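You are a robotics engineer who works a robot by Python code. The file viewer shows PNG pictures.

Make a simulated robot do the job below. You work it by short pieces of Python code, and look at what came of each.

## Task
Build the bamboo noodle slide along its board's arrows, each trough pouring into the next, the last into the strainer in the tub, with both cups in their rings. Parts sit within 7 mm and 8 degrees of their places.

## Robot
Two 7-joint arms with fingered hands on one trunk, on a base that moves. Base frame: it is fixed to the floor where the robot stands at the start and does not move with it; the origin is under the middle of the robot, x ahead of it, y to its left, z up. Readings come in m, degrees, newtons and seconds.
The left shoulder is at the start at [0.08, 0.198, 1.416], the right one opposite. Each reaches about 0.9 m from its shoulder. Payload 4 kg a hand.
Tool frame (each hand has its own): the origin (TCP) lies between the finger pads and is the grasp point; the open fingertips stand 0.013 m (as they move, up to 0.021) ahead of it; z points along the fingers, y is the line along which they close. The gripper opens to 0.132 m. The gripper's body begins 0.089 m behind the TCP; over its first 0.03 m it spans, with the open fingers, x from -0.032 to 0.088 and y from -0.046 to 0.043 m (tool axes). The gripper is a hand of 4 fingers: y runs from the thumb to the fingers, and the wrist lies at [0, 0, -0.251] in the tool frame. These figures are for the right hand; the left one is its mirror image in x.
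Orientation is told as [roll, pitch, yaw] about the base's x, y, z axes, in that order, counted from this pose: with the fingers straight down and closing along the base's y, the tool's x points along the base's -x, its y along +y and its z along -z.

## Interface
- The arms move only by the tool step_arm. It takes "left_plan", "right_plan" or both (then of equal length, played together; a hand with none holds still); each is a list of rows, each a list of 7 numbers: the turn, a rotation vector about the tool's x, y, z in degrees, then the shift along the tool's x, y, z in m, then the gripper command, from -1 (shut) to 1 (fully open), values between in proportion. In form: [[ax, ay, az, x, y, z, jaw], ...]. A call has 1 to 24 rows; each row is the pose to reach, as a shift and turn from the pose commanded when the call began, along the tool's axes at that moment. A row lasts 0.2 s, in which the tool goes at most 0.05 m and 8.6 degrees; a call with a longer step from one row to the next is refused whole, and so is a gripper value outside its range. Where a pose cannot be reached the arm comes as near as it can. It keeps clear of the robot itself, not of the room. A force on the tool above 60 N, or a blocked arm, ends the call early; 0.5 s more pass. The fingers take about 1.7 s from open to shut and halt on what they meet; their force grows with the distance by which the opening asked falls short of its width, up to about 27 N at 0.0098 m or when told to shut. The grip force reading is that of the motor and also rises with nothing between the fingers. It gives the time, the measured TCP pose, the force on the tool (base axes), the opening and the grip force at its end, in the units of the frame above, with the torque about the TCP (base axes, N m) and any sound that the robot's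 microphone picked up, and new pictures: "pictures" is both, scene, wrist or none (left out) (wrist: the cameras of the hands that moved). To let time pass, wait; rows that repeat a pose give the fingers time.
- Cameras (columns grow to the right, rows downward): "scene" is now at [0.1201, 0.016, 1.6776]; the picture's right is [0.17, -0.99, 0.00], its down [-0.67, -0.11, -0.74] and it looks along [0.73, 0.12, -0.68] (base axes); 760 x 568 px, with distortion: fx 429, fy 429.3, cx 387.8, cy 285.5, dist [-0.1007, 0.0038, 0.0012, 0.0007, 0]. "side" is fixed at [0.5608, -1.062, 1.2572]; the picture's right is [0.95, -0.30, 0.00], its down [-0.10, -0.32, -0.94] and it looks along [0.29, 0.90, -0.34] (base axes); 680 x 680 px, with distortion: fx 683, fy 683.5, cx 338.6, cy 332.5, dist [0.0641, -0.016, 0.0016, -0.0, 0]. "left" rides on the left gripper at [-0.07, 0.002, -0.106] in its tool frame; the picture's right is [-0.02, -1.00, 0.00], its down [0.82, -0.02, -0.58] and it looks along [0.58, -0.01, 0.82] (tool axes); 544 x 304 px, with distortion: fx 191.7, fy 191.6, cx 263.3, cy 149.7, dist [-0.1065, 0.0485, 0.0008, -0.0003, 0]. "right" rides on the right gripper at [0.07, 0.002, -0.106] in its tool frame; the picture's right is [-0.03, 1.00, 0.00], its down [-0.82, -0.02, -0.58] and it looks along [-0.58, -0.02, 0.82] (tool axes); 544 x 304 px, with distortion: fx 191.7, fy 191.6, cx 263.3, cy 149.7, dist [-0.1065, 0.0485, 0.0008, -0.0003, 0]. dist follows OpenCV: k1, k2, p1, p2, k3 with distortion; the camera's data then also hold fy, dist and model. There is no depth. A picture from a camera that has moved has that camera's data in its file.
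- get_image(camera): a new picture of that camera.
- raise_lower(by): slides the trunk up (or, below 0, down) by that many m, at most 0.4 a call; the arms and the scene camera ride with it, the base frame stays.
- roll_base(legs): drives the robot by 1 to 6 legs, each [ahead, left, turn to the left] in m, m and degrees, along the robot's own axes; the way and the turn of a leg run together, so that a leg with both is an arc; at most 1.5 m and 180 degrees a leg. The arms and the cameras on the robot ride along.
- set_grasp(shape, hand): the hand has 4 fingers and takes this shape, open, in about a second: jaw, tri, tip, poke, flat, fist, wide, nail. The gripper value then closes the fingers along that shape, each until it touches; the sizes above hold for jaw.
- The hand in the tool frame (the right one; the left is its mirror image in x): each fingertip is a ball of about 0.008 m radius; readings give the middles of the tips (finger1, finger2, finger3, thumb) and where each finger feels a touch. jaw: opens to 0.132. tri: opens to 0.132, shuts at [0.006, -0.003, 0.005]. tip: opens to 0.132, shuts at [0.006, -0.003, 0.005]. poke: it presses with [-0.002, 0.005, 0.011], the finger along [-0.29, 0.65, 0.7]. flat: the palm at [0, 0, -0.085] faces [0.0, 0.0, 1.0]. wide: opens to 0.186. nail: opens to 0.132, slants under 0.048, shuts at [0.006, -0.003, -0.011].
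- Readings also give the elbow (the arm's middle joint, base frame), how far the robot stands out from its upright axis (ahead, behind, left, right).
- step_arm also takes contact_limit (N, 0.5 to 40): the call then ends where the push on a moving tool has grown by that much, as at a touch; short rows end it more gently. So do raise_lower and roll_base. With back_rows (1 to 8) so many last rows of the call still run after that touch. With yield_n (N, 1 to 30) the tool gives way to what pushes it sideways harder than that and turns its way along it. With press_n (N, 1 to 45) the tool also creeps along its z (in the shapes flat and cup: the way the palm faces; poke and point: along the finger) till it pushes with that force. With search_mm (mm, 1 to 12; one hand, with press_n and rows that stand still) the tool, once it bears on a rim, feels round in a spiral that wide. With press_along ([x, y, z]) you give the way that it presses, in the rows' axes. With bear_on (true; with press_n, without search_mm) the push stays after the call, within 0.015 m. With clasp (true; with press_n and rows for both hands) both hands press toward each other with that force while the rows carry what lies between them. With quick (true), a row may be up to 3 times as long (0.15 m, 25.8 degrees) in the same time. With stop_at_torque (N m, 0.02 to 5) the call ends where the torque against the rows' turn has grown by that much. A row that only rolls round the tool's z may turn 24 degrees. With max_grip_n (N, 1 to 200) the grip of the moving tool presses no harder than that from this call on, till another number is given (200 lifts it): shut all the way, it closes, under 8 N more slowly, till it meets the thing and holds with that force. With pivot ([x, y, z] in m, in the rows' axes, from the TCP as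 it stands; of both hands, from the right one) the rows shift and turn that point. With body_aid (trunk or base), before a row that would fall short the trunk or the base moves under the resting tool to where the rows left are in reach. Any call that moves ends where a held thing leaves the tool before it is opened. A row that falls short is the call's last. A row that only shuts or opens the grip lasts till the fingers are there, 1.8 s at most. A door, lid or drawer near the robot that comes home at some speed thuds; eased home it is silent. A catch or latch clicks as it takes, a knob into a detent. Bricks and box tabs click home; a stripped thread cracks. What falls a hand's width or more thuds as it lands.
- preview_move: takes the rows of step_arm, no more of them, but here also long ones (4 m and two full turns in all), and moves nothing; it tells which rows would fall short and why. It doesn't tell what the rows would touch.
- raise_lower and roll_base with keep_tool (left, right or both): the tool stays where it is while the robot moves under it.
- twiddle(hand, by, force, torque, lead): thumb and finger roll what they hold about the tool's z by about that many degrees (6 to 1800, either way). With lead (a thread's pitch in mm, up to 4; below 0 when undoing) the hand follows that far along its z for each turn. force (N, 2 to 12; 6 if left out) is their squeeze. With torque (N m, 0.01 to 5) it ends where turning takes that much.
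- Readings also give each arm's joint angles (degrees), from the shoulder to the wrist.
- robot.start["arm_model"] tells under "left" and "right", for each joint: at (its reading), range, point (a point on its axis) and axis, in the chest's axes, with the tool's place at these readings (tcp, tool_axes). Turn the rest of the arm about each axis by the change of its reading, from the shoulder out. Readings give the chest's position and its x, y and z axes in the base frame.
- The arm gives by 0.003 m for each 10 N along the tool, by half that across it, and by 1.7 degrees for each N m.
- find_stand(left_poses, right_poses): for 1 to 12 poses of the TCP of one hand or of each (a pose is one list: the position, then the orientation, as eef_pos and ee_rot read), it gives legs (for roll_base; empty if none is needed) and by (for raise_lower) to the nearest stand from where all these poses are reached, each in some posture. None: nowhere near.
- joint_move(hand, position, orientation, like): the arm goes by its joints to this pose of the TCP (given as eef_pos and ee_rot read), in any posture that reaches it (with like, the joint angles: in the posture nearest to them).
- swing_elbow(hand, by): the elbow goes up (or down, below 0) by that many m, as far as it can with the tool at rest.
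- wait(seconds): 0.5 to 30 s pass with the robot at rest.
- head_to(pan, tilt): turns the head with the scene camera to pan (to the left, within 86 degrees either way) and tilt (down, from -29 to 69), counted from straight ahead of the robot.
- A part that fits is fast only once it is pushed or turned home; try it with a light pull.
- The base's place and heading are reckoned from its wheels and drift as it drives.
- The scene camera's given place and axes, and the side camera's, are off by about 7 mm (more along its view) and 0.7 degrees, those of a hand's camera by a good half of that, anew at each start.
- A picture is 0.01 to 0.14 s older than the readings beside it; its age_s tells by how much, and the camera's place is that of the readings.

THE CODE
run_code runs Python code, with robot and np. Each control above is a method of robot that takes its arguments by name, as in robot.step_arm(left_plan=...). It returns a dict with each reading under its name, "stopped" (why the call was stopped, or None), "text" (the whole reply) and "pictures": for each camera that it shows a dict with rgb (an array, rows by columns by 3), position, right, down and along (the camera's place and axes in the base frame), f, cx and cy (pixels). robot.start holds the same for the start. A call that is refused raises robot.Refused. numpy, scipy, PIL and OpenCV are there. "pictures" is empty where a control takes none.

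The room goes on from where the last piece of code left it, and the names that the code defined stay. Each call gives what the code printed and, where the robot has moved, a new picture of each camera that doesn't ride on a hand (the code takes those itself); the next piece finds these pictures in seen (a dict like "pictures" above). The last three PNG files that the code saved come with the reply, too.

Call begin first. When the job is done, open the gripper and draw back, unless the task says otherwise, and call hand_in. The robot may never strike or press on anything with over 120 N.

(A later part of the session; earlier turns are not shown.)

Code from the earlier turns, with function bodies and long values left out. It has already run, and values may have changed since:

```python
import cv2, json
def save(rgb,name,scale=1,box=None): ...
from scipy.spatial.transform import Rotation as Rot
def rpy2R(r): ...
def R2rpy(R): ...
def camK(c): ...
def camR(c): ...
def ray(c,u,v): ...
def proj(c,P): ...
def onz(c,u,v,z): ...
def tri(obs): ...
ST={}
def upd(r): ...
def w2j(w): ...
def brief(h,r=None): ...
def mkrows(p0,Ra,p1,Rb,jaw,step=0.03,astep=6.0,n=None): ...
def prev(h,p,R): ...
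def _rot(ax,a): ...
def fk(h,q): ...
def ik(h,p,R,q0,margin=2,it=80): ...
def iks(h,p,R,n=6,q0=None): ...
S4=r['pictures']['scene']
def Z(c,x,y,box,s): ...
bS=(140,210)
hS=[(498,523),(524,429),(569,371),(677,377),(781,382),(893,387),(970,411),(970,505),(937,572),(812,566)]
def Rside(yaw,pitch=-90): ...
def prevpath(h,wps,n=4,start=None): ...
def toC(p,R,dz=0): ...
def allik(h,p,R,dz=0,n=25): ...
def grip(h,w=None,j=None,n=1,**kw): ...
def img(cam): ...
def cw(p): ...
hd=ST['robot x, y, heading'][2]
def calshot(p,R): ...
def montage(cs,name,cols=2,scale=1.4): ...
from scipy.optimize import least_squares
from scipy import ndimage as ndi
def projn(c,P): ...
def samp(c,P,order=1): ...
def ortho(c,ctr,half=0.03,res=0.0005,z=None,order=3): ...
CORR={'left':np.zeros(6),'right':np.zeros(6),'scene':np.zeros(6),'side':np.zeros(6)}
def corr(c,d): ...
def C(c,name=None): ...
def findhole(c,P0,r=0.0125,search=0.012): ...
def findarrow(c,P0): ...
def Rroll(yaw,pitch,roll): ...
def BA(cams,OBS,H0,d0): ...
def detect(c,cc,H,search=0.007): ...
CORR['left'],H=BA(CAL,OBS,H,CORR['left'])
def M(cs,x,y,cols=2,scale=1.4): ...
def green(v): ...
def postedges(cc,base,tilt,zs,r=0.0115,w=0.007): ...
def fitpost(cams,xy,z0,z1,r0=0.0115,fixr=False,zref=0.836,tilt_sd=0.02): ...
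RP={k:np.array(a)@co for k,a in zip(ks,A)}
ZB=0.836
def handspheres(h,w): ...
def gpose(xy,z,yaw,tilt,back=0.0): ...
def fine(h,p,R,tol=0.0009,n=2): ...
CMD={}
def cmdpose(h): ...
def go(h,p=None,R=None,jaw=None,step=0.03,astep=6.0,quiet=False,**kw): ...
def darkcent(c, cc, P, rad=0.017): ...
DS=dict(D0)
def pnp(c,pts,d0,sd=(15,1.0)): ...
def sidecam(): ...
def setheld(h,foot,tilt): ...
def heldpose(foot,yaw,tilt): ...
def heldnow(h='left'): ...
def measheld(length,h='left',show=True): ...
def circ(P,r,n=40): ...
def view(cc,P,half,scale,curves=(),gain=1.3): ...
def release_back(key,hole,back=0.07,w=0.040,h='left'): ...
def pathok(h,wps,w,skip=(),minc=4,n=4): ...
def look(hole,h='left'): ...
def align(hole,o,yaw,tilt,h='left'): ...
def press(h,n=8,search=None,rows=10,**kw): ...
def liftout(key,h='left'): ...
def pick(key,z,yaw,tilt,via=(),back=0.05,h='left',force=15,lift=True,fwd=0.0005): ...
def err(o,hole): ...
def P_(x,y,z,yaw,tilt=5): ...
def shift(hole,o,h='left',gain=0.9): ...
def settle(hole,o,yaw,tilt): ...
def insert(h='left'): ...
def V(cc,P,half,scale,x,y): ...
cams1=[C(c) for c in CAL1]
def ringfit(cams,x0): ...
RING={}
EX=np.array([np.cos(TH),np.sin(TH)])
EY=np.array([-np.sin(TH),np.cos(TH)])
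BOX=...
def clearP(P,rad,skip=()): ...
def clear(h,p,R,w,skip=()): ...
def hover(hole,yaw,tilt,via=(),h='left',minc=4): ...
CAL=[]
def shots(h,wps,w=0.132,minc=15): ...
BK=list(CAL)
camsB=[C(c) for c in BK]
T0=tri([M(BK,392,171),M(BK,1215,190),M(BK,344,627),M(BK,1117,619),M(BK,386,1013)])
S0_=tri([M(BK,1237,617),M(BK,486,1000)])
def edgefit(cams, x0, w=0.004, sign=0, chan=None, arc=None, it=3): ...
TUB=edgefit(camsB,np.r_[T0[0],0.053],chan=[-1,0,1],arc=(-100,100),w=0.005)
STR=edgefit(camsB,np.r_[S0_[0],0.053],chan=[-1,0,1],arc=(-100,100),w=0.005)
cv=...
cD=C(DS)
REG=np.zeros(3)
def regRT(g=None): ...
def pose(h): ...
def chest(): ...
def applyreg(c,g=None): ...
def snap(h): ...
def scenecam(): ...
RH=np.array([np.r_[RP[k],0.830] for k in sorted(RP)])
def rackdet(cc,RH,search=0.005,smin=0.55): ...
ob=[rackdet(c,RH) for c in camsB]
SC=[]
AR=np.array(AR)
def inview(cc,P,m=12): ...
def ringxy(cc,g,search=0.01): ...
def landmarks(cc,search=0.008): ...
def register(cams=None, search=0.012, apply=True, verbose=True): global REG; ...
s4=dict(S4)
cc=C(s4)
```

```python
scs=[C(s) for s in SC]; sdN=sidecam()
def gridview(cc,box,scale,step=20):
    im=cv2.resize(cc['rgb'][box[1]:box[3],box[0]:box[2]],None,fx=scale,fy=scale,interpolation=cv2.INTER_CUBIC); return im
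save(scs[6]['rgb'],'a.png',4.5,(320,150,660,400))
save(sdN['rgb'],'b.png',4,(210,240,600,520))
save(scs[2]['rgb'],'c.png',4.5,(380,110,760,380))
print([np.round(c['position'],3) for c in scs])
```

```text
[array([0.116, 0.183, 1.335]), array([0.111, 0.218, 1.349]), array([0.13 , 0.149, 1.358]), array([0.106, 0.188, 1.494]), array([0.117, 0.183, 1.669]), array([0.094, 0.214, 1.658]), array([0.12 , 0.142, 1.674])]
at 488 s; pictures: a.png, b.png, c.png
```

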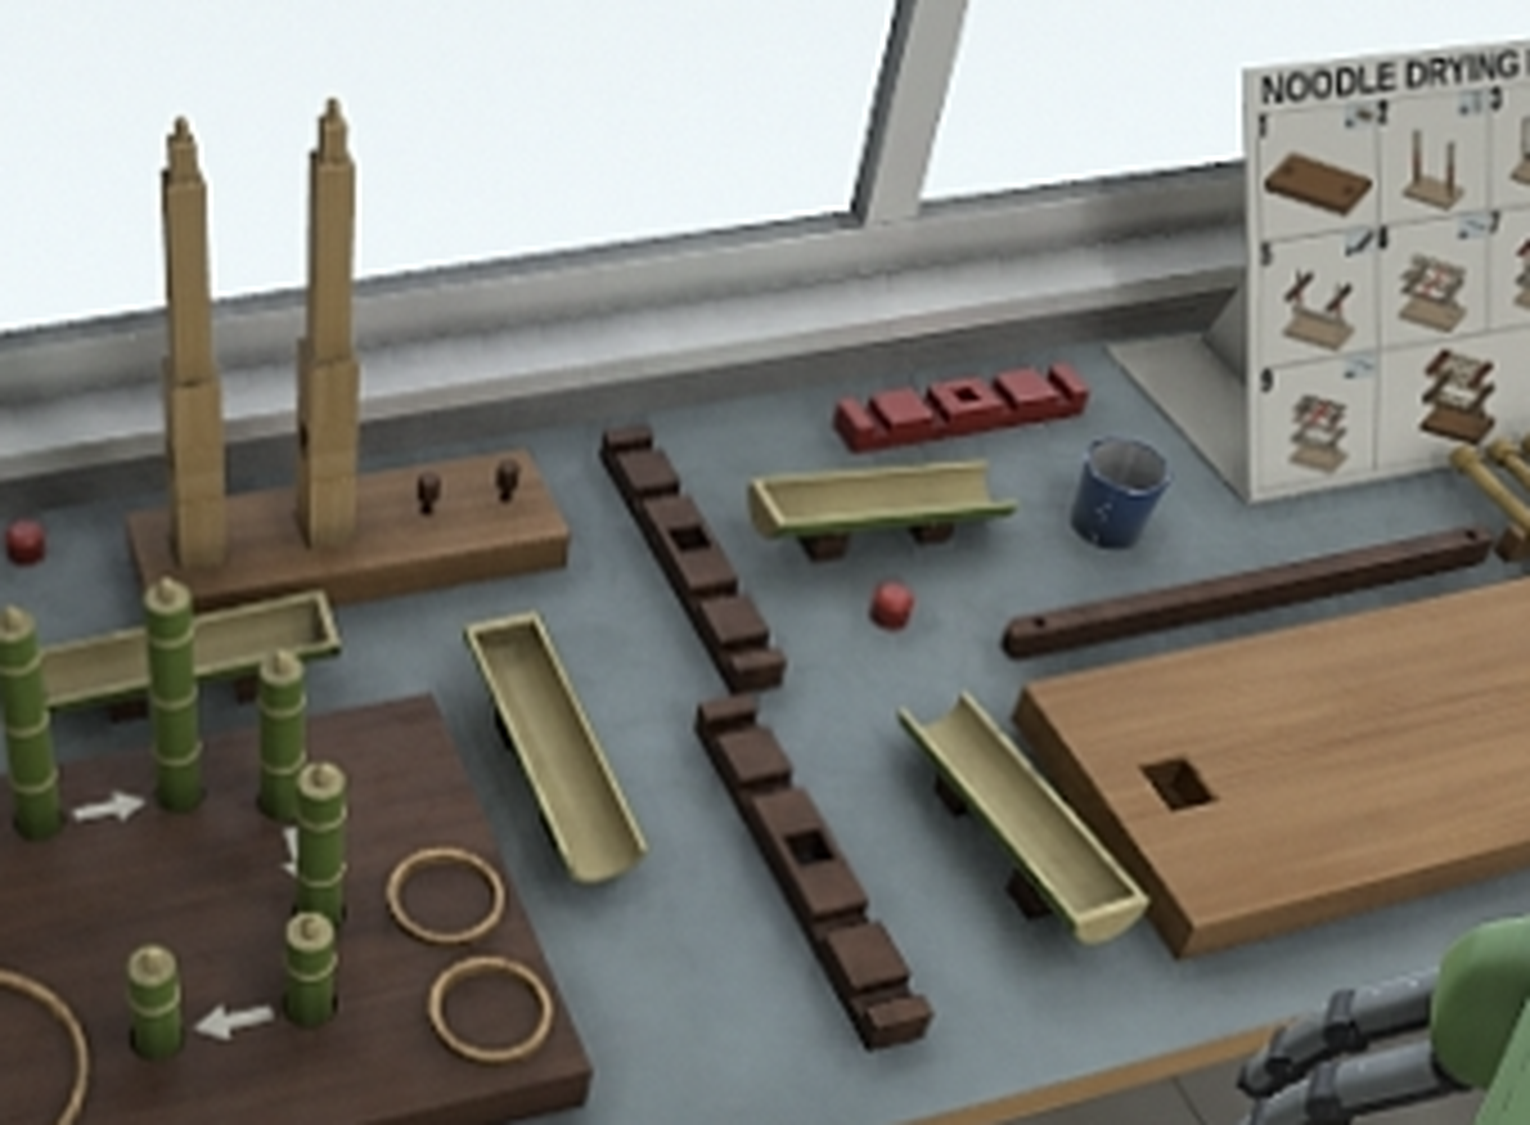

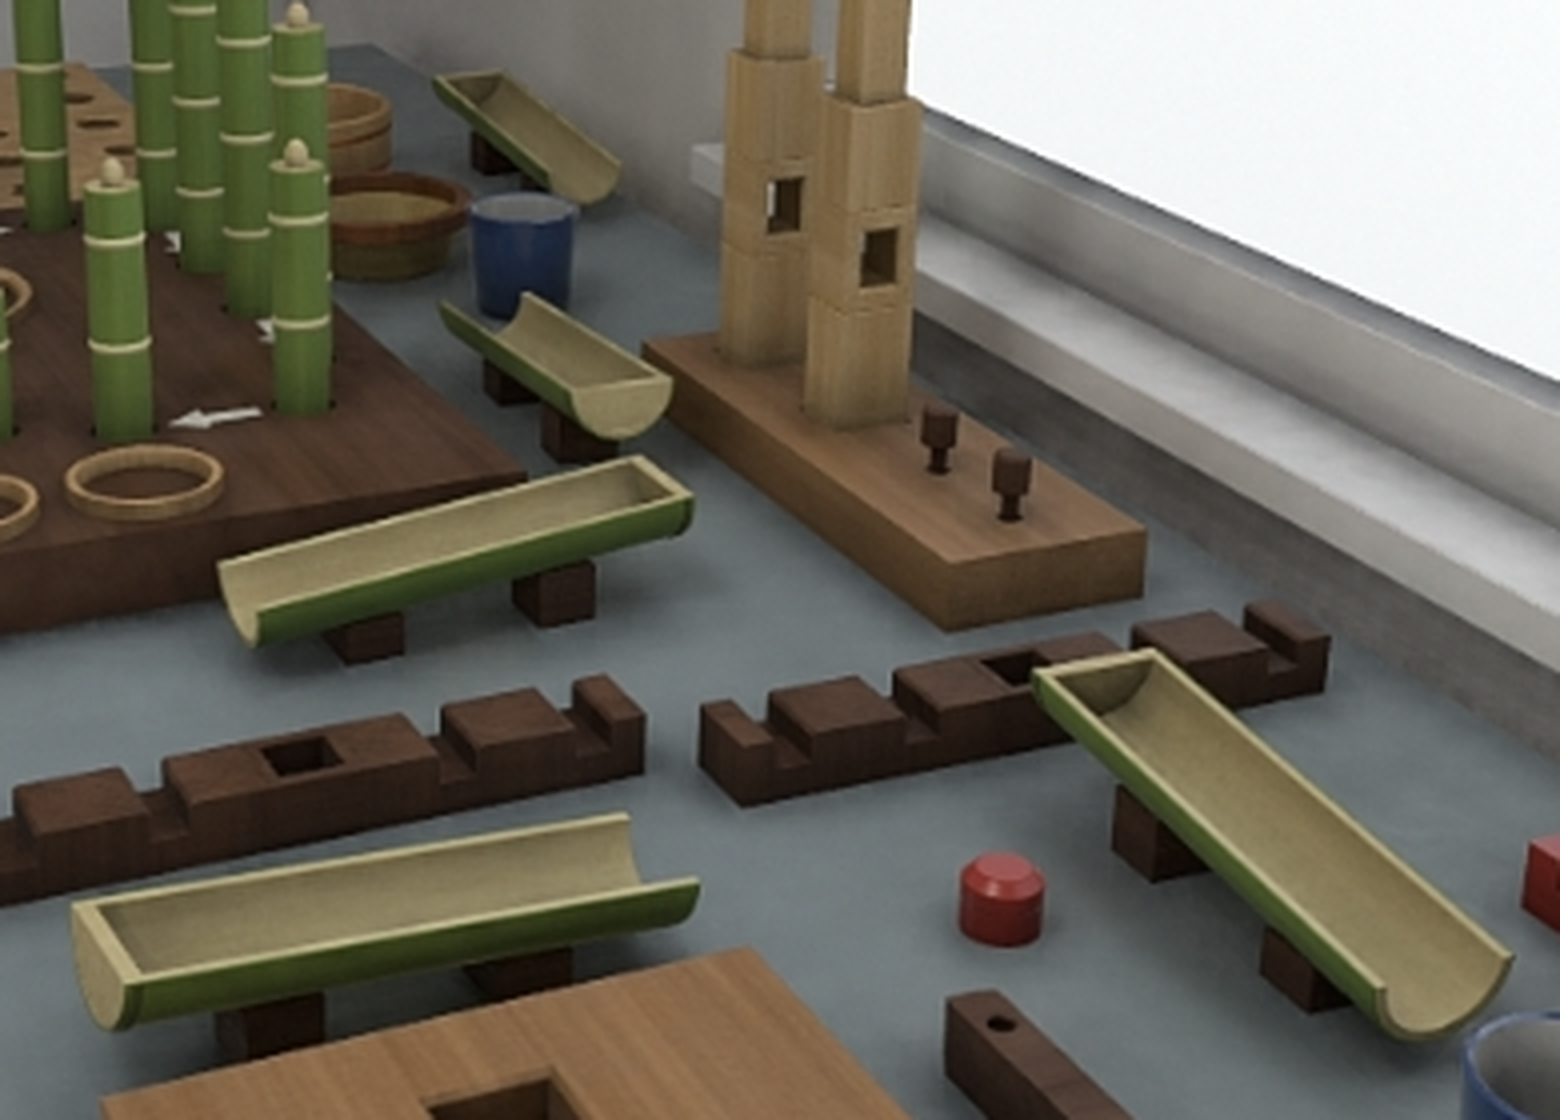

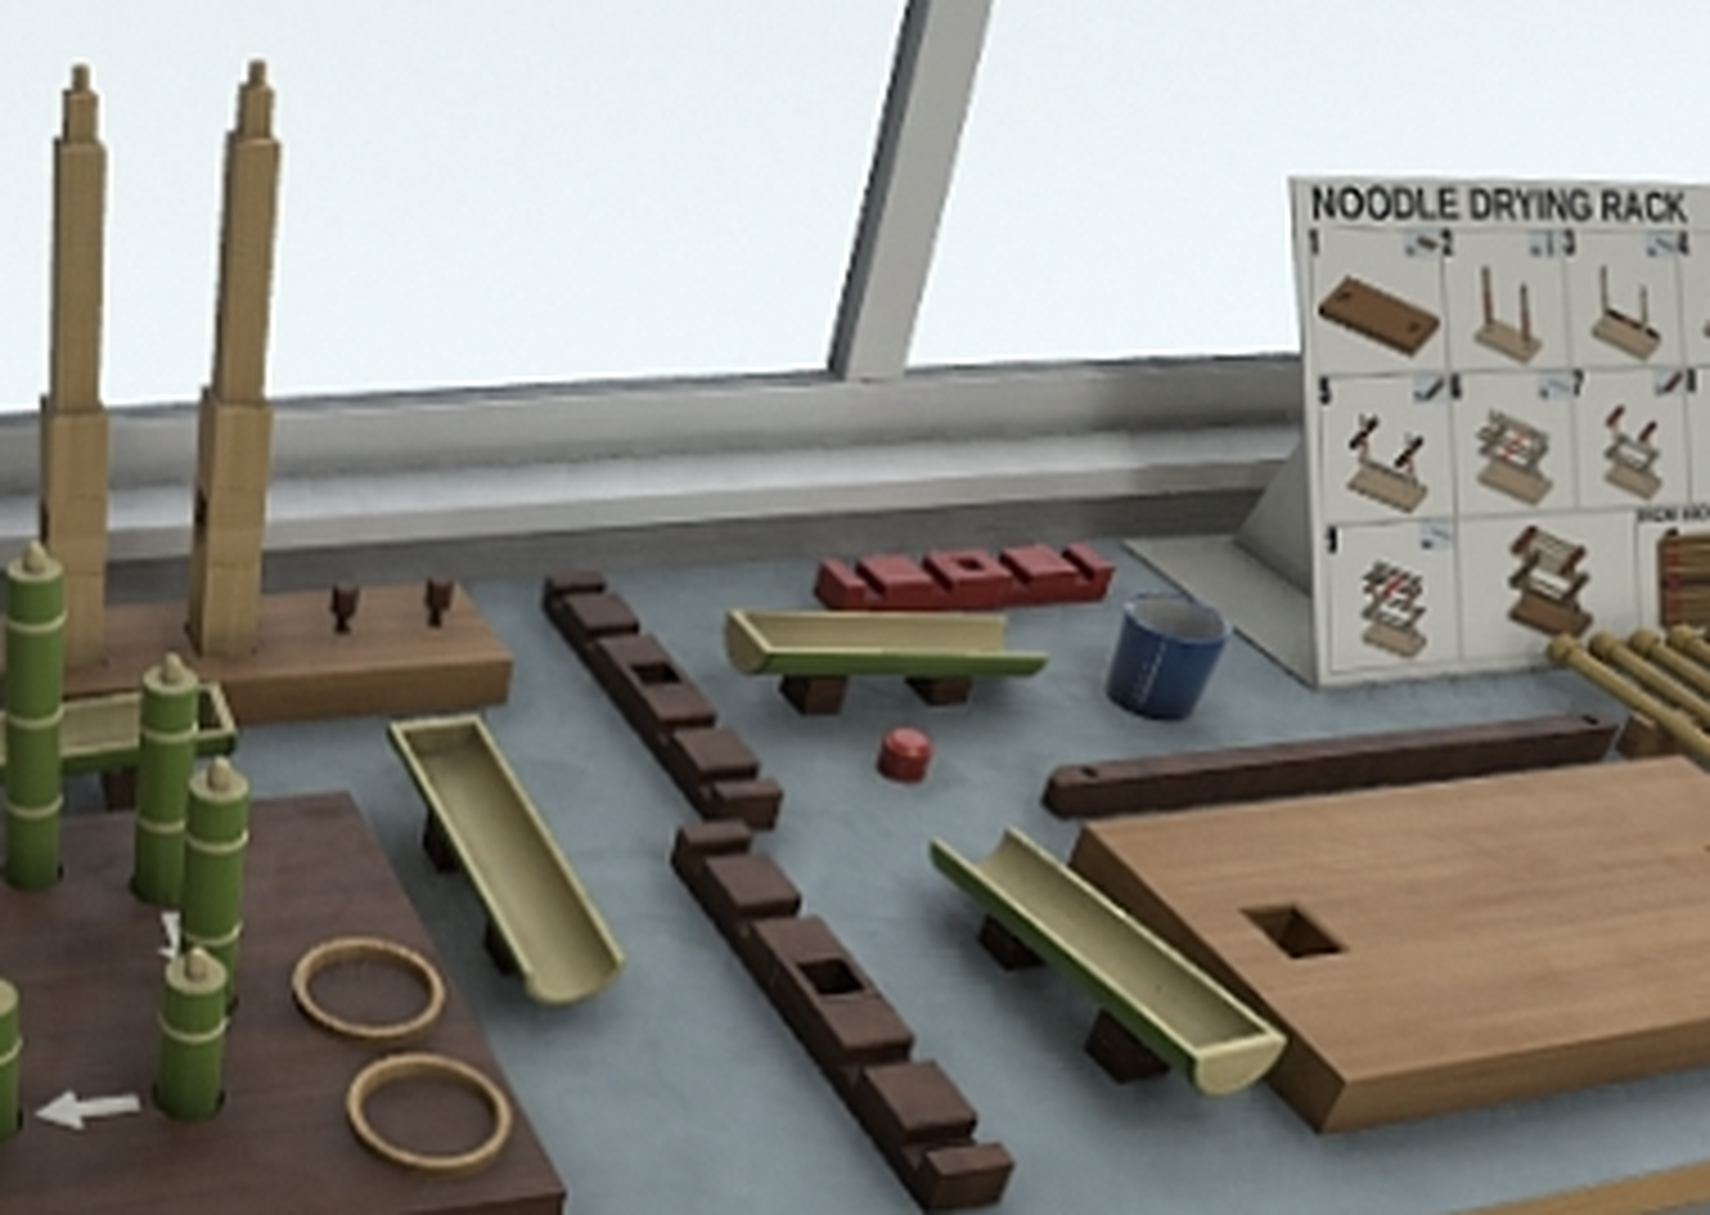

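```python
A_=lambda x,y:Z(scs[6],x,y,(320,150),4.5); B_=lambda x,y:Z(sdN,x,y,(210,240),4); C_=lambda x,y:Z(scs[2],x,y,(380,110),4.5)
pts={'C closedL':[A_(464,627),B_(641,456),C_(388,722)],'C closedR':[A_(539,613),B_(693,495),C_(481,715)],'C openL':[A_(570,868),B_(219,564),C_(523,975)],'C openR':[A_(646,851),B_(258,612),C_(626,964)],
'D closedL':[A_(1075,919),B_(72,903),C_(1194,1052)],'D closedR':[A_(1148,899),B_(128,984),C_(1285,1037)],'D openL':[A_(899,711),B_(627,814),C_(932,841)],'D openR':[A_(967,693),B_(699,880),C_(1013,829)],
'E closedF':[A_(777,518),B_(1034,670),C_(768,653)],'E closedB':[A_(752,480),B_(1156,649),C_(728,611)],'E openF':[A_(1015,506),B_(1379,991),C_(1047,656)],'E openB':[A_(985,462),B_(1513,957),C_(1005,616)],
'B closedF':[A_(340,642),B_(571,390),C_(235,727)],'B closedB':[A_(323,592),B_(671,377),C_(217,685)],
'up1':[A_(180,118),C_(80,64),(sdN,407.5,156)],'up2':[A_(332,99),C_(257,60),(sdN,433,160.5)],'holder FR top':[A_(567,538),B_(945,563),C_(511,660)],'holder BR top':[A_(527,451),B_(1143,526),C_(466,582)],
'cupB':[A_(1126,464),C_(1179,617),(sdN,606,509)],'red knob':[A_(892,593),B_(1002,866),C_(907,740)],'dry board FL':[A_(1184,921),B_(102,1098),C_(1346,1082)],'dry board BL':[A_(1027,687),B_(750,946),C_(1086,824)]}
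PT={}
for k,v in pts.items():
    PT[k],e=tri(v); print(k,PT[k],e)
for t in 'CD': print(t,'len',np.linalg.norm(PT[t+' closedL']-PT[t+' openL']),np.linalg.norm(PT[t+' closedR']-PT[t+' openR']),'w',np.linalg.norm(PT[t+' closedL']-PT[t+' closedR']),np.linalg.norm(PT[t+' openL']-PT[t+' openR']))
print('E len',np.linalg.norm(PT['E closedF']-PT['E openF']),np.linalg.norm(PT['E closedB']-PT['E openB']))
print('sill corner',tri([B_(692,147),M(BK,443,517),M(BK,1217,504),M(BK,422,82)]))
print('A closedB',tri([B_(499,68),M(BK,325,116),M(BK,307,547),M(BK,1088,535),M(BK,350,936)]))
print('A closedF',tri([B_(434,77),M(BK,340,129),M(BK,309,566),M(BK,1089,557),M(BK,355,957)]))
print('A openB',tri([B_(621,165),M(BK,420,102),M(BK,429,544),M(BK,1197,530),M(BK,447,926)]))
print('A openF',tri([B_(549,176),M(BK,436,113),M(BK,441,562),M(BK,1205,551),M(BK,455,945)]))
print('table BL',tri([B_(375,45),M(BK,105,198),M(BK,85,601),M(BK,915,569),M(BK,188,980)]))
print('leg',onz(scs[6],192,566,0),onz(scs[4],(720-532)/.7,(731-398)/.7,0),'plant pot',onz(scs[3],130/.7,(765-398)/.7,0.22),onz(scs[3],160/.7,(770-398)/.7,0.22))
```

```text
C closedL [ 0.9254 -0.0978  0.85  ] [0.0002, 0.0001, 0.0004]
C closedR [ 0.9286 -0.1459  0.8511] [0.0003, 0.0006, 0.0006]
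C openL [ 0.7476 -0.1171  0.8334] [0.0007, 0.0007, 0.0008]
C openR [ 0.752  -0.1634  0.8332] [0.0005, 0.001, 0.0012]
D closedL [ 0.6533 -0.3715  0.8508] [0.0006, 0.001, 0.0003]
D closedR [ 0.6596 -0.4182  0.8504] [0.0, 0.0006, 0.0006]
D openL [ 0.8289 -0.3448  0.8339] [0.0003, 0.0011, 0.0009]
D openR [ 0.8349 -0.3909  0.835 ] [0.0003, 0.0014, 0.0013]
E closedF [ 0.984  -0.3206  0.8512] [0.0035, 0.0009, 0.0029]
E closedB [ 1.0299 -0.318   0.85  ] [0.0005, 0.0013, 0.0011]
E openF [ 0.9956 -0.4981  0.8335] [0.0014, 0.0011, 0.0008]
E openB [ 1.0406 -0.4959  0.8349] [0.001, 0.0013, 0.0008]
B closedF [ 0.9226 -0.0203  0.8519] [0.0004, 0.0009, 0.0009]
B closedB [ 0.9683 -0.0183  0.8507] [0.0002, 0.0007, 0.0009]
up1 [1.0423 0.0503 1.1433] [0.0011, 0.0005, 0.0016]
up2 [ 1.0498 -0.0343  1.1433] [0.0009, 0.0001, 0.0009]
holder FR top [ 1.0155 -0.19    0.83  ] [0.001, 0.0006, 0.0007]
holder BR top [ 1.1025 -0.1866  0.833 ] [0.0022, 0.0008, 0.0023]
cupB [ 0.999  -0.576   0.8561] [0.0008, 0.0015, 0.001]
red knob [ 0.938  -0.3879  0.8209] [0.0008, 0.0009, 0.0017]
dry board FL [ 0.6486 -0.4437  0.8348] [0.0039, 0.0005, 0.0034]
dry board BL [ 0.8345 -0.4301  0.8355] [0.0013, 0.002, 0.0008]
C len 0.17961219762981365 0.17841734017366076 w 0.04823716331377813 0.04653628697376643
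D len 0.1784286333581781 0.17800325624624858 w 0.04712545323599066 0.04641969720036566
E len 0.17878571377872562 0.17881388335880824
sill corner (array([1.1212, 0.3389, 0.8523]), [0.0049, 0.0031, 0.004, 0.0046])
A closedB (array([1.0701, 0.5447, 0.8502]), [0.0021, 0.0029, 0.0018, 0.002, 0.0032])
A closedF (array([1.0273, 0.5416, 0.8503]), [0.0034, 0.0047, 0.0007, 0.0046, 0.0036])
A openB (array([1.0863, 0.3684, 0.8331]), [0.0005, 0.0012, 0.0013, 0.0023, 0.0016])
A openF (array([1.0431, 0.3643, 0.8322]), [0.0024, 0.0009, 0.0022, 0.0026, 0.0027])
table BL (array([1.0698, 0.8493, 0.7978]), [0.0017, 0.0004, 0.002, 0.0016, 0.0035])
leg [0.5449 0.7524 0.    ] [0.5301 0.7621 0.    ] plant pot [0.0274 0.7413 0.22  ] [0.059  0.6217 0.22  ]
at 488 s; pictures: none, as the robot has not moved
```

```python
def cyl(xy,r,z1,z0=0.0): 
    xy=np.array(xy[:2],float); return lambda P: np.hypot(np.maximum(np.linalg.norm(P[:,:2]-xy,axis=1)-r,0),np.maximum(np.maximum(P[:,2]-z1,z0-P[:,2]),0))
def boxf(ctr,hx,hy,z1,yaw=5.3,z0=0.0):
    a=np.radians(yaw); ex=np.array([np.cos(a),np.sin(a)]); ey=np.array([-ex[1],ex[0]]); ctr=np.array(ctr[:2],float)
    return lambda P: np.sqrt(np.maximum(np.abs((P[:,:2]-ctr)@ex)-hx,0)**2+np.maximum(np.abs((P[:,:2]-ctr)@ey)-hy,0)**2+np.maximum(np.maximum(P[:,2]-z1,z0-P[:,2]),0)**2)
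TR={}
for t,(a,b) in {'A':('',''),'C':('L','R'),'D':('L','R'),'E':('F','B')}.items():
    if t=='A': c_=np.array([1.0487,0.543]); o_=np.array([1.0647,0.366])
    else: c_=(PT[t+' closed'+a]+PT[t+' closed'+b])[:2]/2; o_=(PT[t+' open'+a]+PT[t+' open'+b])[:2]/2
    TR[t]=np.r_[(c_+o_)/2,np.degrees(np.arctan2(*(o_-c_)[::-1]))]
TR['B']=np.array([0.940,0.0695,93.5]); print(TR)
EXTRA={'wall':lambda P:-(P[:,:2]-[1.135,0.45])@EX,'wallL':lambda P:-(P[:,:2]-[0.36,1.0])@EY,'sill':boxf([1.121+0.05+0.092*0.8,0.339-0.8],0.05,0.81,0.86),
 'up1':boxf([1.042,0.050],0.02,0.02,1.147),'up2':boxf([1.050,-0.034],0.02,0.02,1.147),'holder':boxf([1.046,-0.045],0.045,0.145,0.832),'pegs':boxf([1.057,-0.13],0.01,0.035,0.862),
 'tubO':cyl(TUB[0],0.055,0.846),'strO':cyl(STR[0],0.055,0.836),'cupA':cyl([0.987,0.2255],0.03,0.857),'cupB':cyl([0.999,-0.576],0.03,0.857),'knobA':cyl([1.075,0.155],0.014,0.823),'knobB':cyl([0.938,-0.388],0.014,0.823),
 'dryboard':boxf([0.76,-0.645],0.095,0.21,0.836),'beams':boxf([0.878,-0.262],0.235,0.02,0.826),'card':boxf([1.10,-0.85],0.09,0.2,1.07),'redB':boxf([1.105,-0.50],0.02,0.09,0.824),'bar':boxf([0.915,-0.63],0.012,0.19,0.82)}
for t,g in TR.items(): EXTRA['tr'+t]=boxf(g[:2],0.09,0.0235,0.851,g[2])
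BOX['table']=([0.484,0.80],0.60,1.95,0.80)
def armspheres(h,q,ch=None):
    c,Rc=ch or chest(); p,R,P,A=fk(h,q); S=[]
    for a,b,r,n in ((P[1],P[2],0.062,4),(P[2],P[3],0.062,4),(P[3],P[5],0.048,12)):
        for t in np.linspace(0,1,n): S.append(np.r_[c+Rc@(a+(b-a)*t),r])
    S.append(np.r_[c+Rc@P[3],0.07]); return np.array(S)
def chestat(base=None,zc=None):
    c,Rc=chest()
    if base is not None: c=np.array([base[0],base[1],c[2]]); Rc=Rot.from_euler('z',base[2],degrees=True).as_matrix()
    if zc is not None: c=np.array([c[0],c[1],zc])
    return c,Rc
def simpath(h,wps,w,skip=(),start=None,q0=None,ch=None,held=None,verbose=True):
    pc,Rc_=start or cmdpose(h); q=np.array(ST[h+'_joint angles'] if q0 is None else q0,float); ch=ch or chest(); c,Rc=ch; worst=[('',999),('',999),('',999)]; okall=True
    for p,R in wps:
        p=np.array(p,float); rv=Rot.from_matrix(Rc_.T@R).as_rotvec(); m=int(max(3,np.linalg.norm(p-pc)/0.015,np.degrees(np.linalg.norm(rv))/6))
        for t in np.linspace(0,1,m+1)[1:]:
            pi=pc+(p-pc)*t; Ri=Rc_@Rot.from_rotvec(rv*t).as_matrix(); q,ok=ik(h,Rc.T@(pi-c),Rc.T@Ri,q,margin=1); okall&=ok
            S=armspheres(h,q,ch); cl=[clear(h,pi,Ri,w,skip)[0],clearP(S[:,:3],S[:,3],skip)[0]]
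            if held is not None: cl.append(clearP(pi+held[:,:3]@Ri.T,held[:,3],skip)[0])
            for k,x in enumerate(cl):
                if x[1]<worst[k][1]: worst[k]=x
        pc,Rc_=p,R
        if verbose: print('    ->',np.round(p,3),'q',np.round(q).astype(int),'ok' if ok else 'NO')
    print('  sim: hand',worst[0],'arm',worst[1],'held',worst[2],'reach',okall); return worst,okall,q
def armnow(h,skip=()):
    S=armspheres(h,ST[h+'_joint angles']); return clearP(S[:,:3],S[:,3],skip)
def D_(x,y,z,yaw,pitch=0,roll=0): return (np.array([x,y,z],float),Rot.from_euler('z',yaw,degrees=True).as_matrix()@rpy2R([roll,pitch,0]))
brief('left'); brief('right')
wl=[D_(0.66,0.60,1.28,0,-35),D_(0.58,0.47,1.16,-15)]
simpath('left',wl,0.132); print(prevpath('left',wl))
wr=[(cw([0.22,-0.62,-0.41]),rpy2R([0,0,hd-65])),(cw([0.09,-0.64,-0.41]),rpy2R([0,0,hd-85]))]
simpath('right',wr,0.132); print(prevpath('right',wr))
```

```text
{'A': array([  1.0567,   0.4545, -84.8348]), 'C': array([   0.8384,   -0.1311, -174.0736]), 'D': array([ 0.7442, -0.3814,  8.7466]), 'E': array([  1.0125,  -0.4081, -86.4082]), 'B': array([ 0.94  ,  0.0695, 93.5   ])}
left pos [0.7217 0.8    1.4342] rot [-0.2, -55.0, 14.7] F [0.0, -0.6, 0.5] T [-0.02, -0.01, 0.03] w 0.1319 g 0.2 stop: None
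right pos [ 0.397  -0.3557  1.0198] rot [0.2, 0.1, -40.0] F [0.5, -0.9, 0.2] T [-0.02, -0.01, 0.02] w 0.132 g 0.0 stop: None
    -> [0.66 0.6  1.28] q [  22   33   55   43   57 -121  111] ok
    -> [0.58 0.47 1.16] q [   7   26   66   22   63 -151  127] ok
  sim: hand ('B5', 118) arm ('wallL', 226) held ('', 999) reach True
every row is in reach
    -> [ 0.266 -0.438  1.019] q [ 72  -4  59  56 123 144  26] ok
    -> [ 0.138 -0.469  1.019] q [ 89  -4  59  57 122 145  29] ok
  sim: hand ('table', 249) arm ('trD', 450) held ('', 999) reach True
every row is in reach
at 488 s; pictures: scene, side
```

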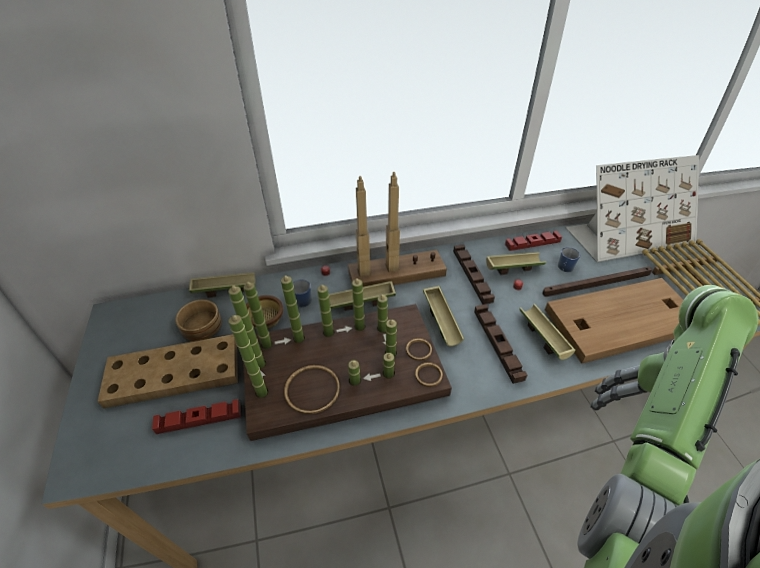

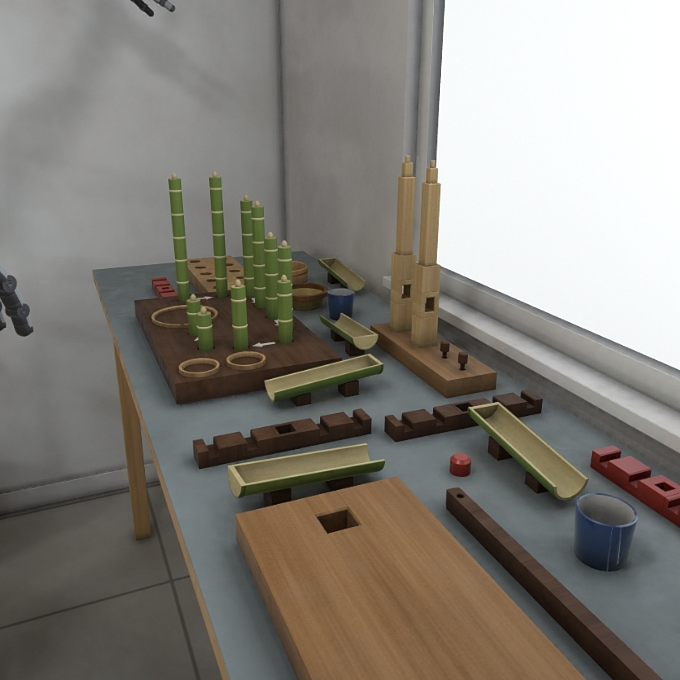

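```python
for a,b in wl: go('left',a,b,quiet=True)
for a,b in wr: go('right',a,b,quiet=True)
print(ST['left_joint angles'],ST['right_joint angles'],ST['stands out'])
c=snap('left'); save(c['rgb'],'a.png',2)
def basepose():
    x,y,hdg=ST['robot x, y, heading']; A,t=regRT(); p=A@[x,y,0]+t; return np.array([p[0],p[1],hdg+np.degrees(REG[2])])
def drive(x,y,hdg=None,**kw):
    b=basepose(); a=np.radians(b[2]); d=np.array([x,y])-b[:2]; legs=[[float(d@[np.cos(a),np.sin(a)]),float(d@[-np.sin(a),np.cos(a)]),0]]
    if hdg is not None and abs(hdg-b[2])>0.5: legs.append([0,0,float(hdg-b[2])])
    r=upd(robot.roll_base(legs=legs,**kw)); CMD.clear(); print('base',basepose(),'chest z',ST['chest position'][2],'stop:',r['stopped']); return r
drive(0.25,0.27)
upd(robot.head_to(pan=-5,tilt=60)); register()
c=snap('left'); save(c['rgb'],'b.png',2)
```

```text
[6.6, 26.7, 67.9, 18.8, 61.0, -149.1, 124.7] [88.6, -4.4, 58.2, 58.5, 121.1, 146.8, 27.5] [0.707, 0.275, 0.345, 0.699]
base [0.2454 0.2711 4.8   ] chest z 1.4261 stop: None
register ['r0', 'r1', 'r2', 'r3', 'r4', 'r5', 'r6', 'r7', 'r8', 'r9', 'a1', 'a2', 'a3', 'a4', 'tub', 'c1', 'c2'] shift mm [2.6 1.2] deg 0.17 rms px 0.17
at 500 s; pictures: scene, side, a.png, b.png
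```

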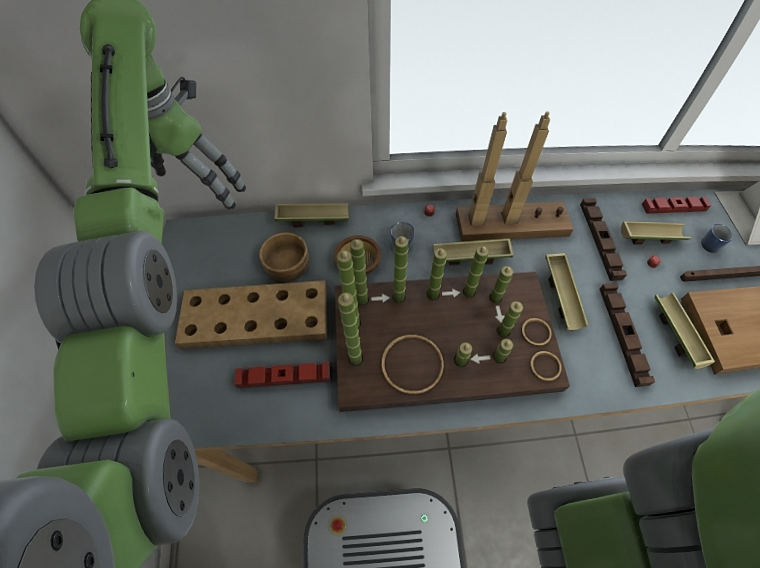

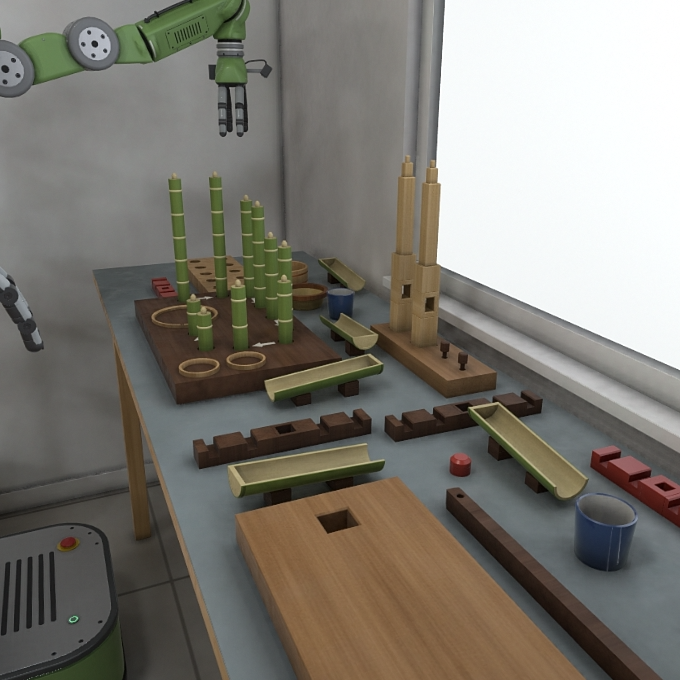

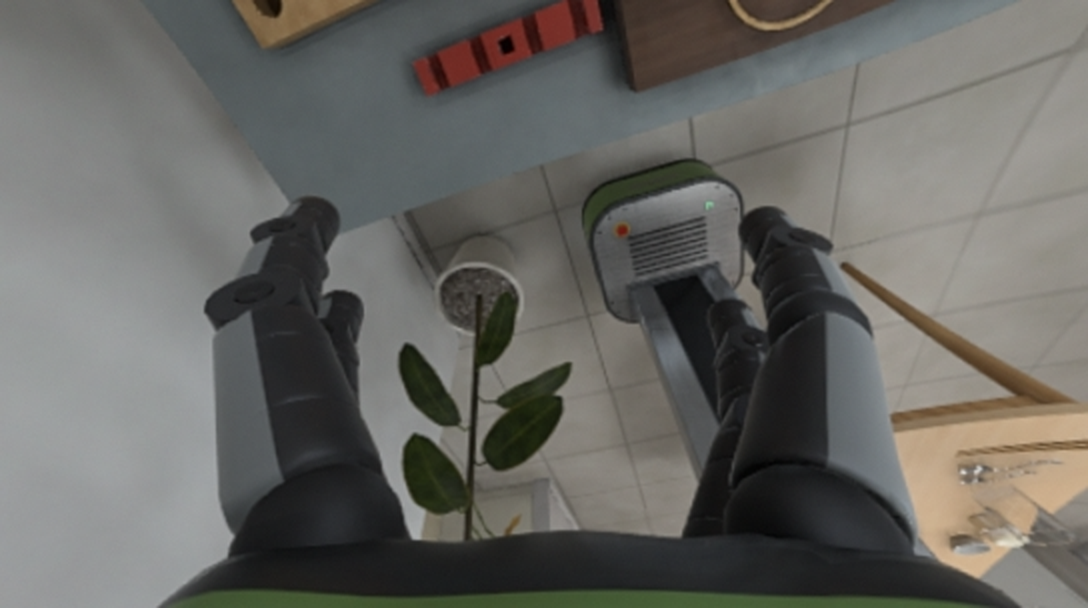

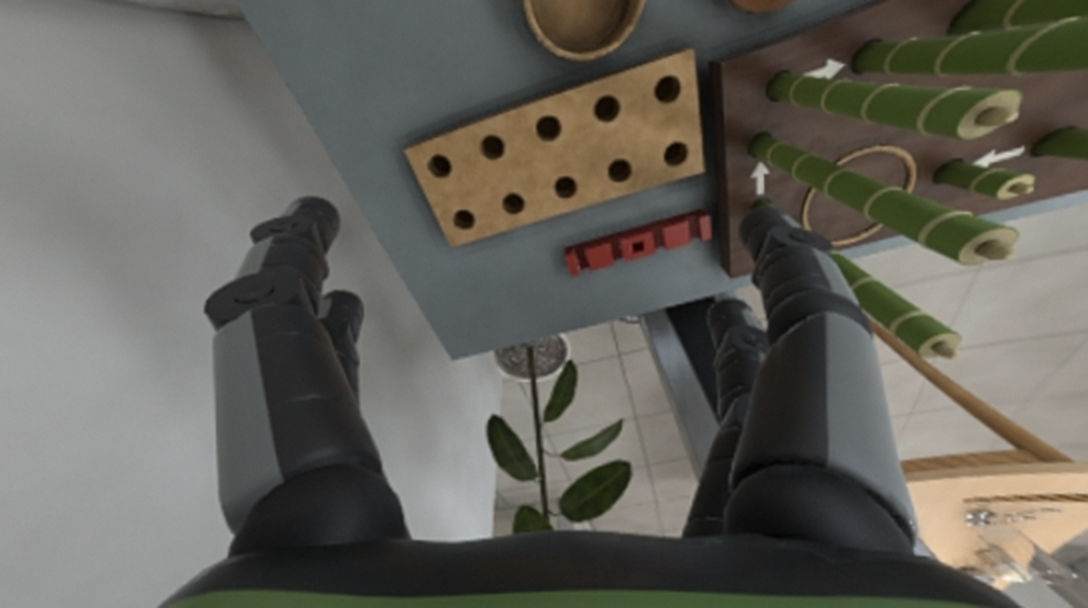

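```python
def run(h,wps,w,skip=(),held=None,minc=6,minarm=10,step=0.03,astep=6,**kw):
    wo,ok,q=simpath(h,wps,w,skip,held=held,verbose=False); t=prevpath(h,wps,n=min(4,24//len(wps)))
    if 'every row' not in t or wo[0][1]<minc or wo[1][1]<minarm or wo[2][1]<minc: raise RuntimeError('path refused: '+t)
    for a,b in wps:
        r=go(h,a,b,quiet=True,step=step,astep=astep,**kw)
        if r['stopped']: return r
    print('   at',pose(h)[0],'q',ST[h+'_joint angles'],'arm',armnow(h,skip)[0]); return r
run('left',[D_(0.765,0.54,1.08,-20)],0.132)
drive(0.40,0.36)
upd(robot.head_to(pan=-10,tilt=62)); register()
tub=TUB[0]
wps=[D_(tub[0],tub[1],0.95,-15),D_(tub[0],tub[1],0.833,-15)]
simpath('left',wps,0.132,skip=['tubO']); print(prevpath('left',wps))
st=STR[0]; wps=[D_(st[0],st[1]+0.08,1.0,-25),D_(st[0],st[1],0.95,-25),D_(st[0],st[1],0.835,-25)]
simpath('left',wps,0.132,skip=['tubO','strO']); print(prevpath('left',wps))
```

```text
sim: hand ('F4', 100) arm ('B5', 226) held ('', 999) reach True
   at [0.7647 0.5419 1.0812] q [3.7, -5.2, 82.8, 32.8, 55.6, -142.2, 117.0] arm ('B5', 229)
base [0.4035 0.3584 4.965 ] chest z 1.4284 stop: None
register ['r0', 'r1', 'r2', 'r3', 'r4', 'r5', 'r6', 'r7', 'r8', 'r9', 'a1', 'a2', 'a3', 'a4', 'tub', 'c1', 'c2'] shift mm [0.2 1.2] deg 0.14 rms px 0.2
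    -> [0.932 0.509 0.95 ] q [ -11   -1   61   35   39 -117  121] ok
    -> [0.932 0.509 0.833] q [-11   9  39  31  29 -95 110] ok
  sim: hand ('table', 20) arm ('F4', 139) held ('', 999) reach True
every row is in reach
    -> [0.933 0.416 1.   ] q [ -22    4   65   31   43 -124  126] ok
    -> [0.933 0.336 0.95 ] q [ -31   15   50   26   36 -112  127] ok
    -> [0.933 0.336 0.835] q [-31  28  24  21  26 -88 116] ok
  sim: hand ('board', 19) arm ('F4', 44) held ('', 999) reach True
every row is in reach
at 505 s; pictures: scene, side
```

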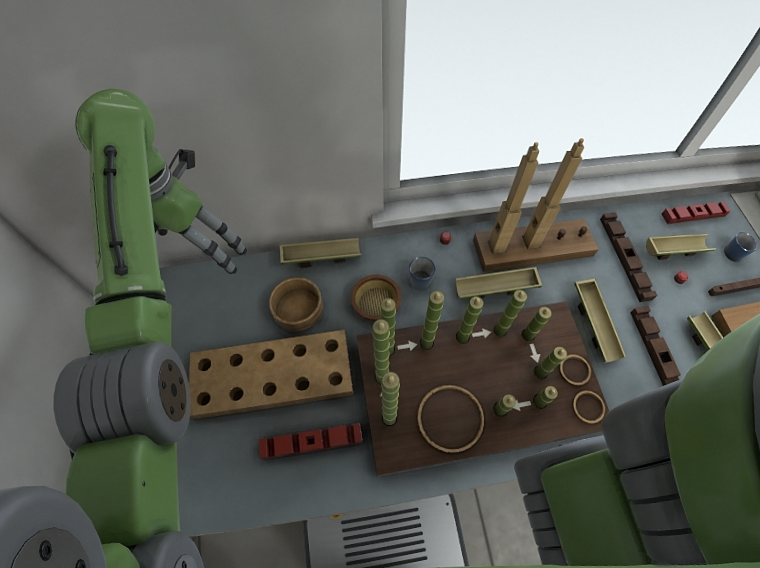

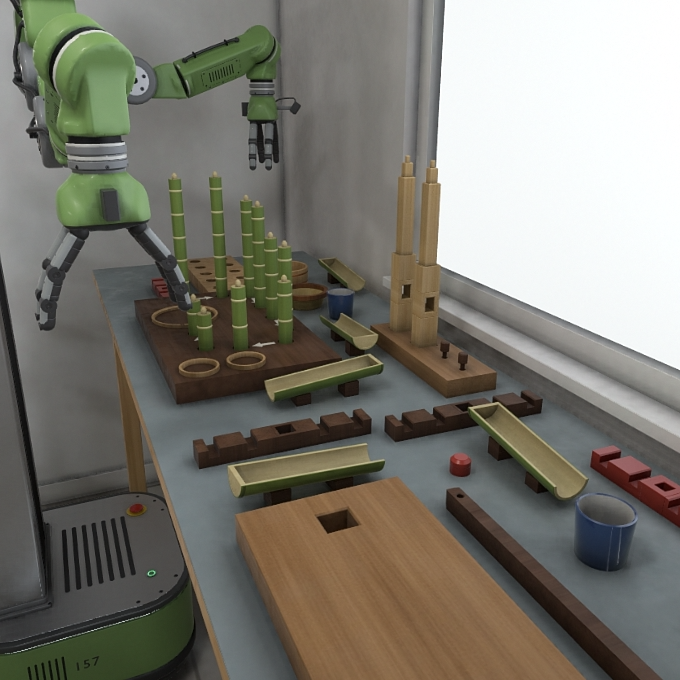

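```python
run('left',[D_(tub[0],tub[1],0.91,-15)],0.132,skip=['tubO'])
c=snap('left'); cc=C(c); s=C(scenecam())
f=edgefit([cc],np.r_[tub[:2],0.8455,0.055],chan=[-1,0,1],w=0.004,it=1); print(f)
cv=[(circ(np.r_[tub[:2],0.8455],0.055,80),(0,255,255))]
save(view(cc,np.r_[tub[:2],0.8455],(130,100),4,cv),'a.png')
```

```text
sim: hand ('strO', 73) arm ('wall', 149) held ('', 999) reach True
   at [0.9322 0.5078 0.911 ] q [-11.6, 0.5, 56.8, 33.2, 35.4, -110.1, 117.4] arm ('wall', 149)
(array([1.0005, 0.4951, 1.0204, 0.    ]), 72, 0.0)
at 507 s; pictures: scene, side, a.png
```

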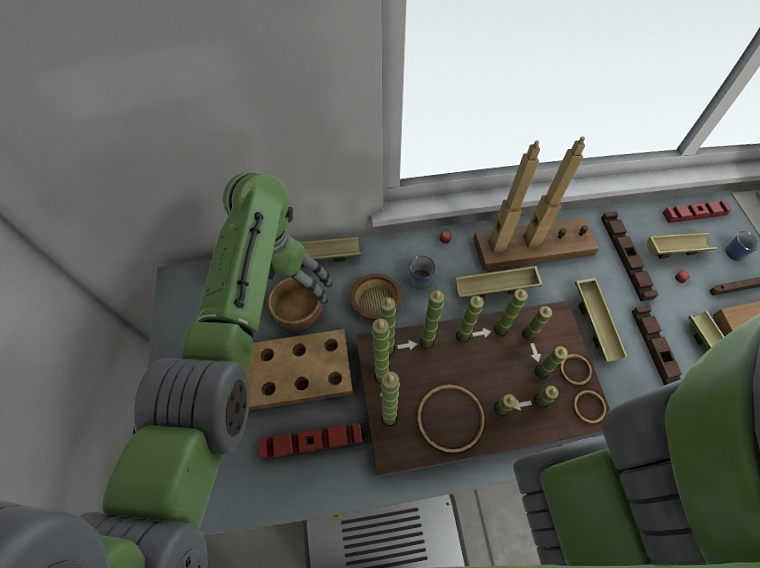

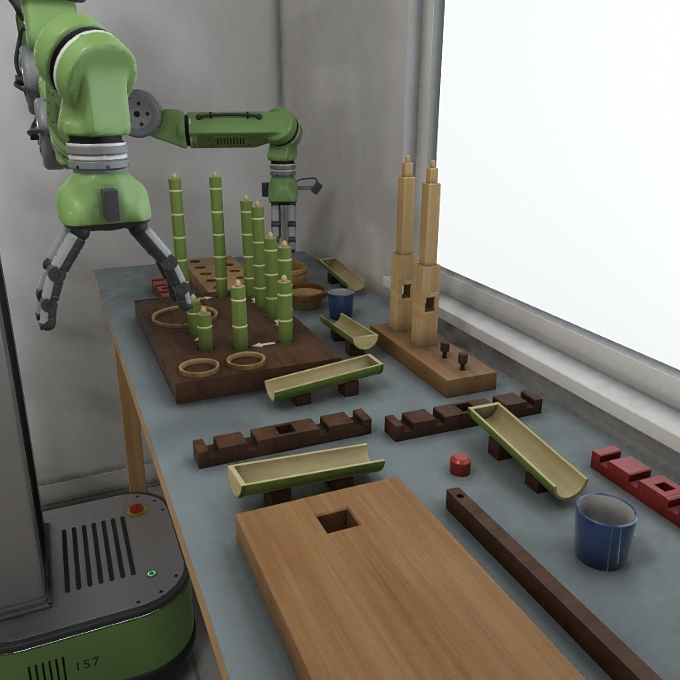

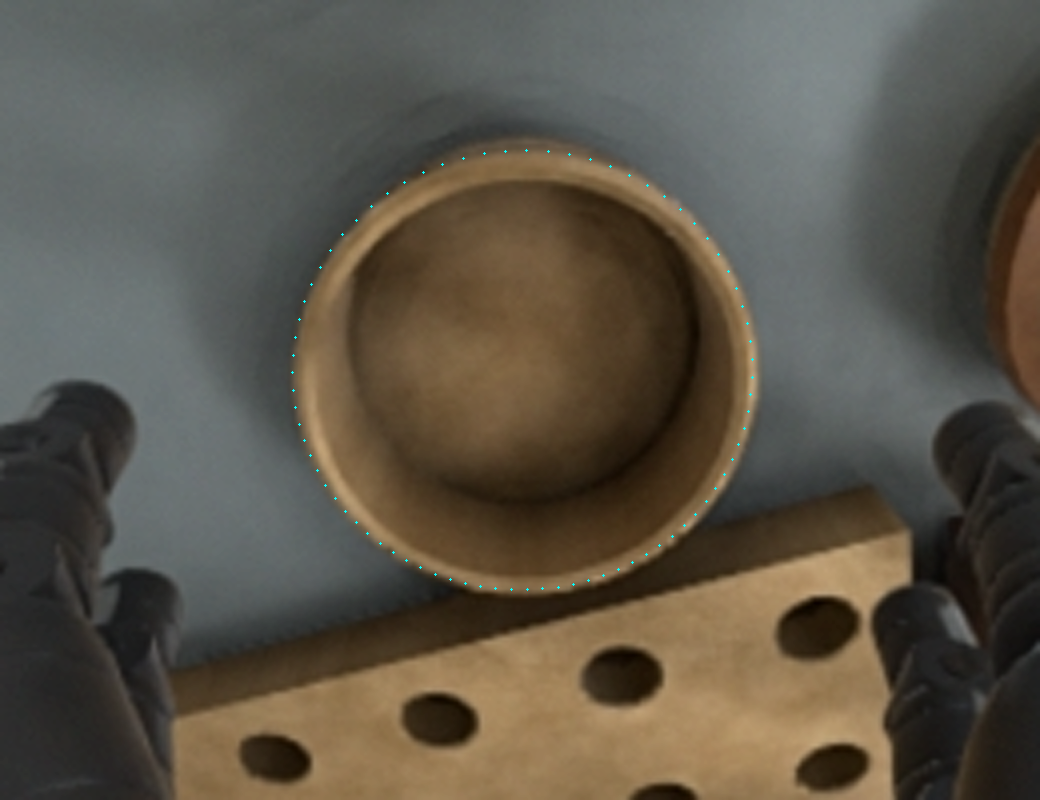

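```python
r=run('left',[D_(tub[0],tub[1],0.834,-15)],0.132,skip=['tubO'],step=0.01,contact_limit=4)
assert not r['stopped']
grip('left',j=-1,max_grip_n=10); grip('left',j=-1,n=2); brief('left'); print(ST['left_fingertips'],ST.get('left_touch'))
ZG=pose('left')[0][2]; c0=snap('left')
p,R=cmdpose('left'); go('left',p+[0,0,0.04],R,step=0.008,contact_limit=8); r=upd(robot.wait(seconds=1)); print(r['left_mean force'],ST.get('left_touch'))
c=snap('left'); cc=C(c); p,R=pose('left')
cv=[(circ(p+[0,0,0.8455-ZG],0.056,80),(0,255,255))]
save(view(cc,p,(200,130),3,cv),'a.png')
```

```text
sim: hand ('rack', 21) arm ('F4', 139) held ('', 999) reach True
   at [0.9323 0.5072 0.8336] q [-11.3, 8.0, 42.1, 29.0, 28.8, -94.7, 110.0] arm ('F4', 139)
left pos [0.931  0.5036 0.8335] rot [-0.2, 0.0, -15.1] F [-0.5, 0.2, -0.1] T [0.0, -0.04, 0.0] w 0.0996 g 10.1 stop: None
[[-0.018, 0.0564, 0.0052], [0.0171, 0.0569, 0.0063], [0.0181, -0.0598, 0.0049], [-0.0185, -0.0576, 0.0058]] [[-0.0168, 0.0511, 0.0054], [0.0162, 0.0524, 0.0063], [0.0171, -0.0528, 0.0049], [-0.0156, -0.0525, 0.0024]]
left pos [0.9306 0.5069 0.8746] rot [-0.2, 0.0, -15.1] F [-0.1, -0.2, -0.6] T [0.01, -0.01, -0.01] w 0.0996 g 9.9 stop: None
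   err mm [-0.1  2.3  0.7] deg 0.18
[0.11, -0.09, -0.9] [[-0.0174, 0.0502, 0.0045], [0.018, 0.0517, 0.0052], [0.0172, -0.0532, 0.0048], [-0.016, -0.0521, 0.0034]]
at 516 s; pictures: scene, side, a.png
```

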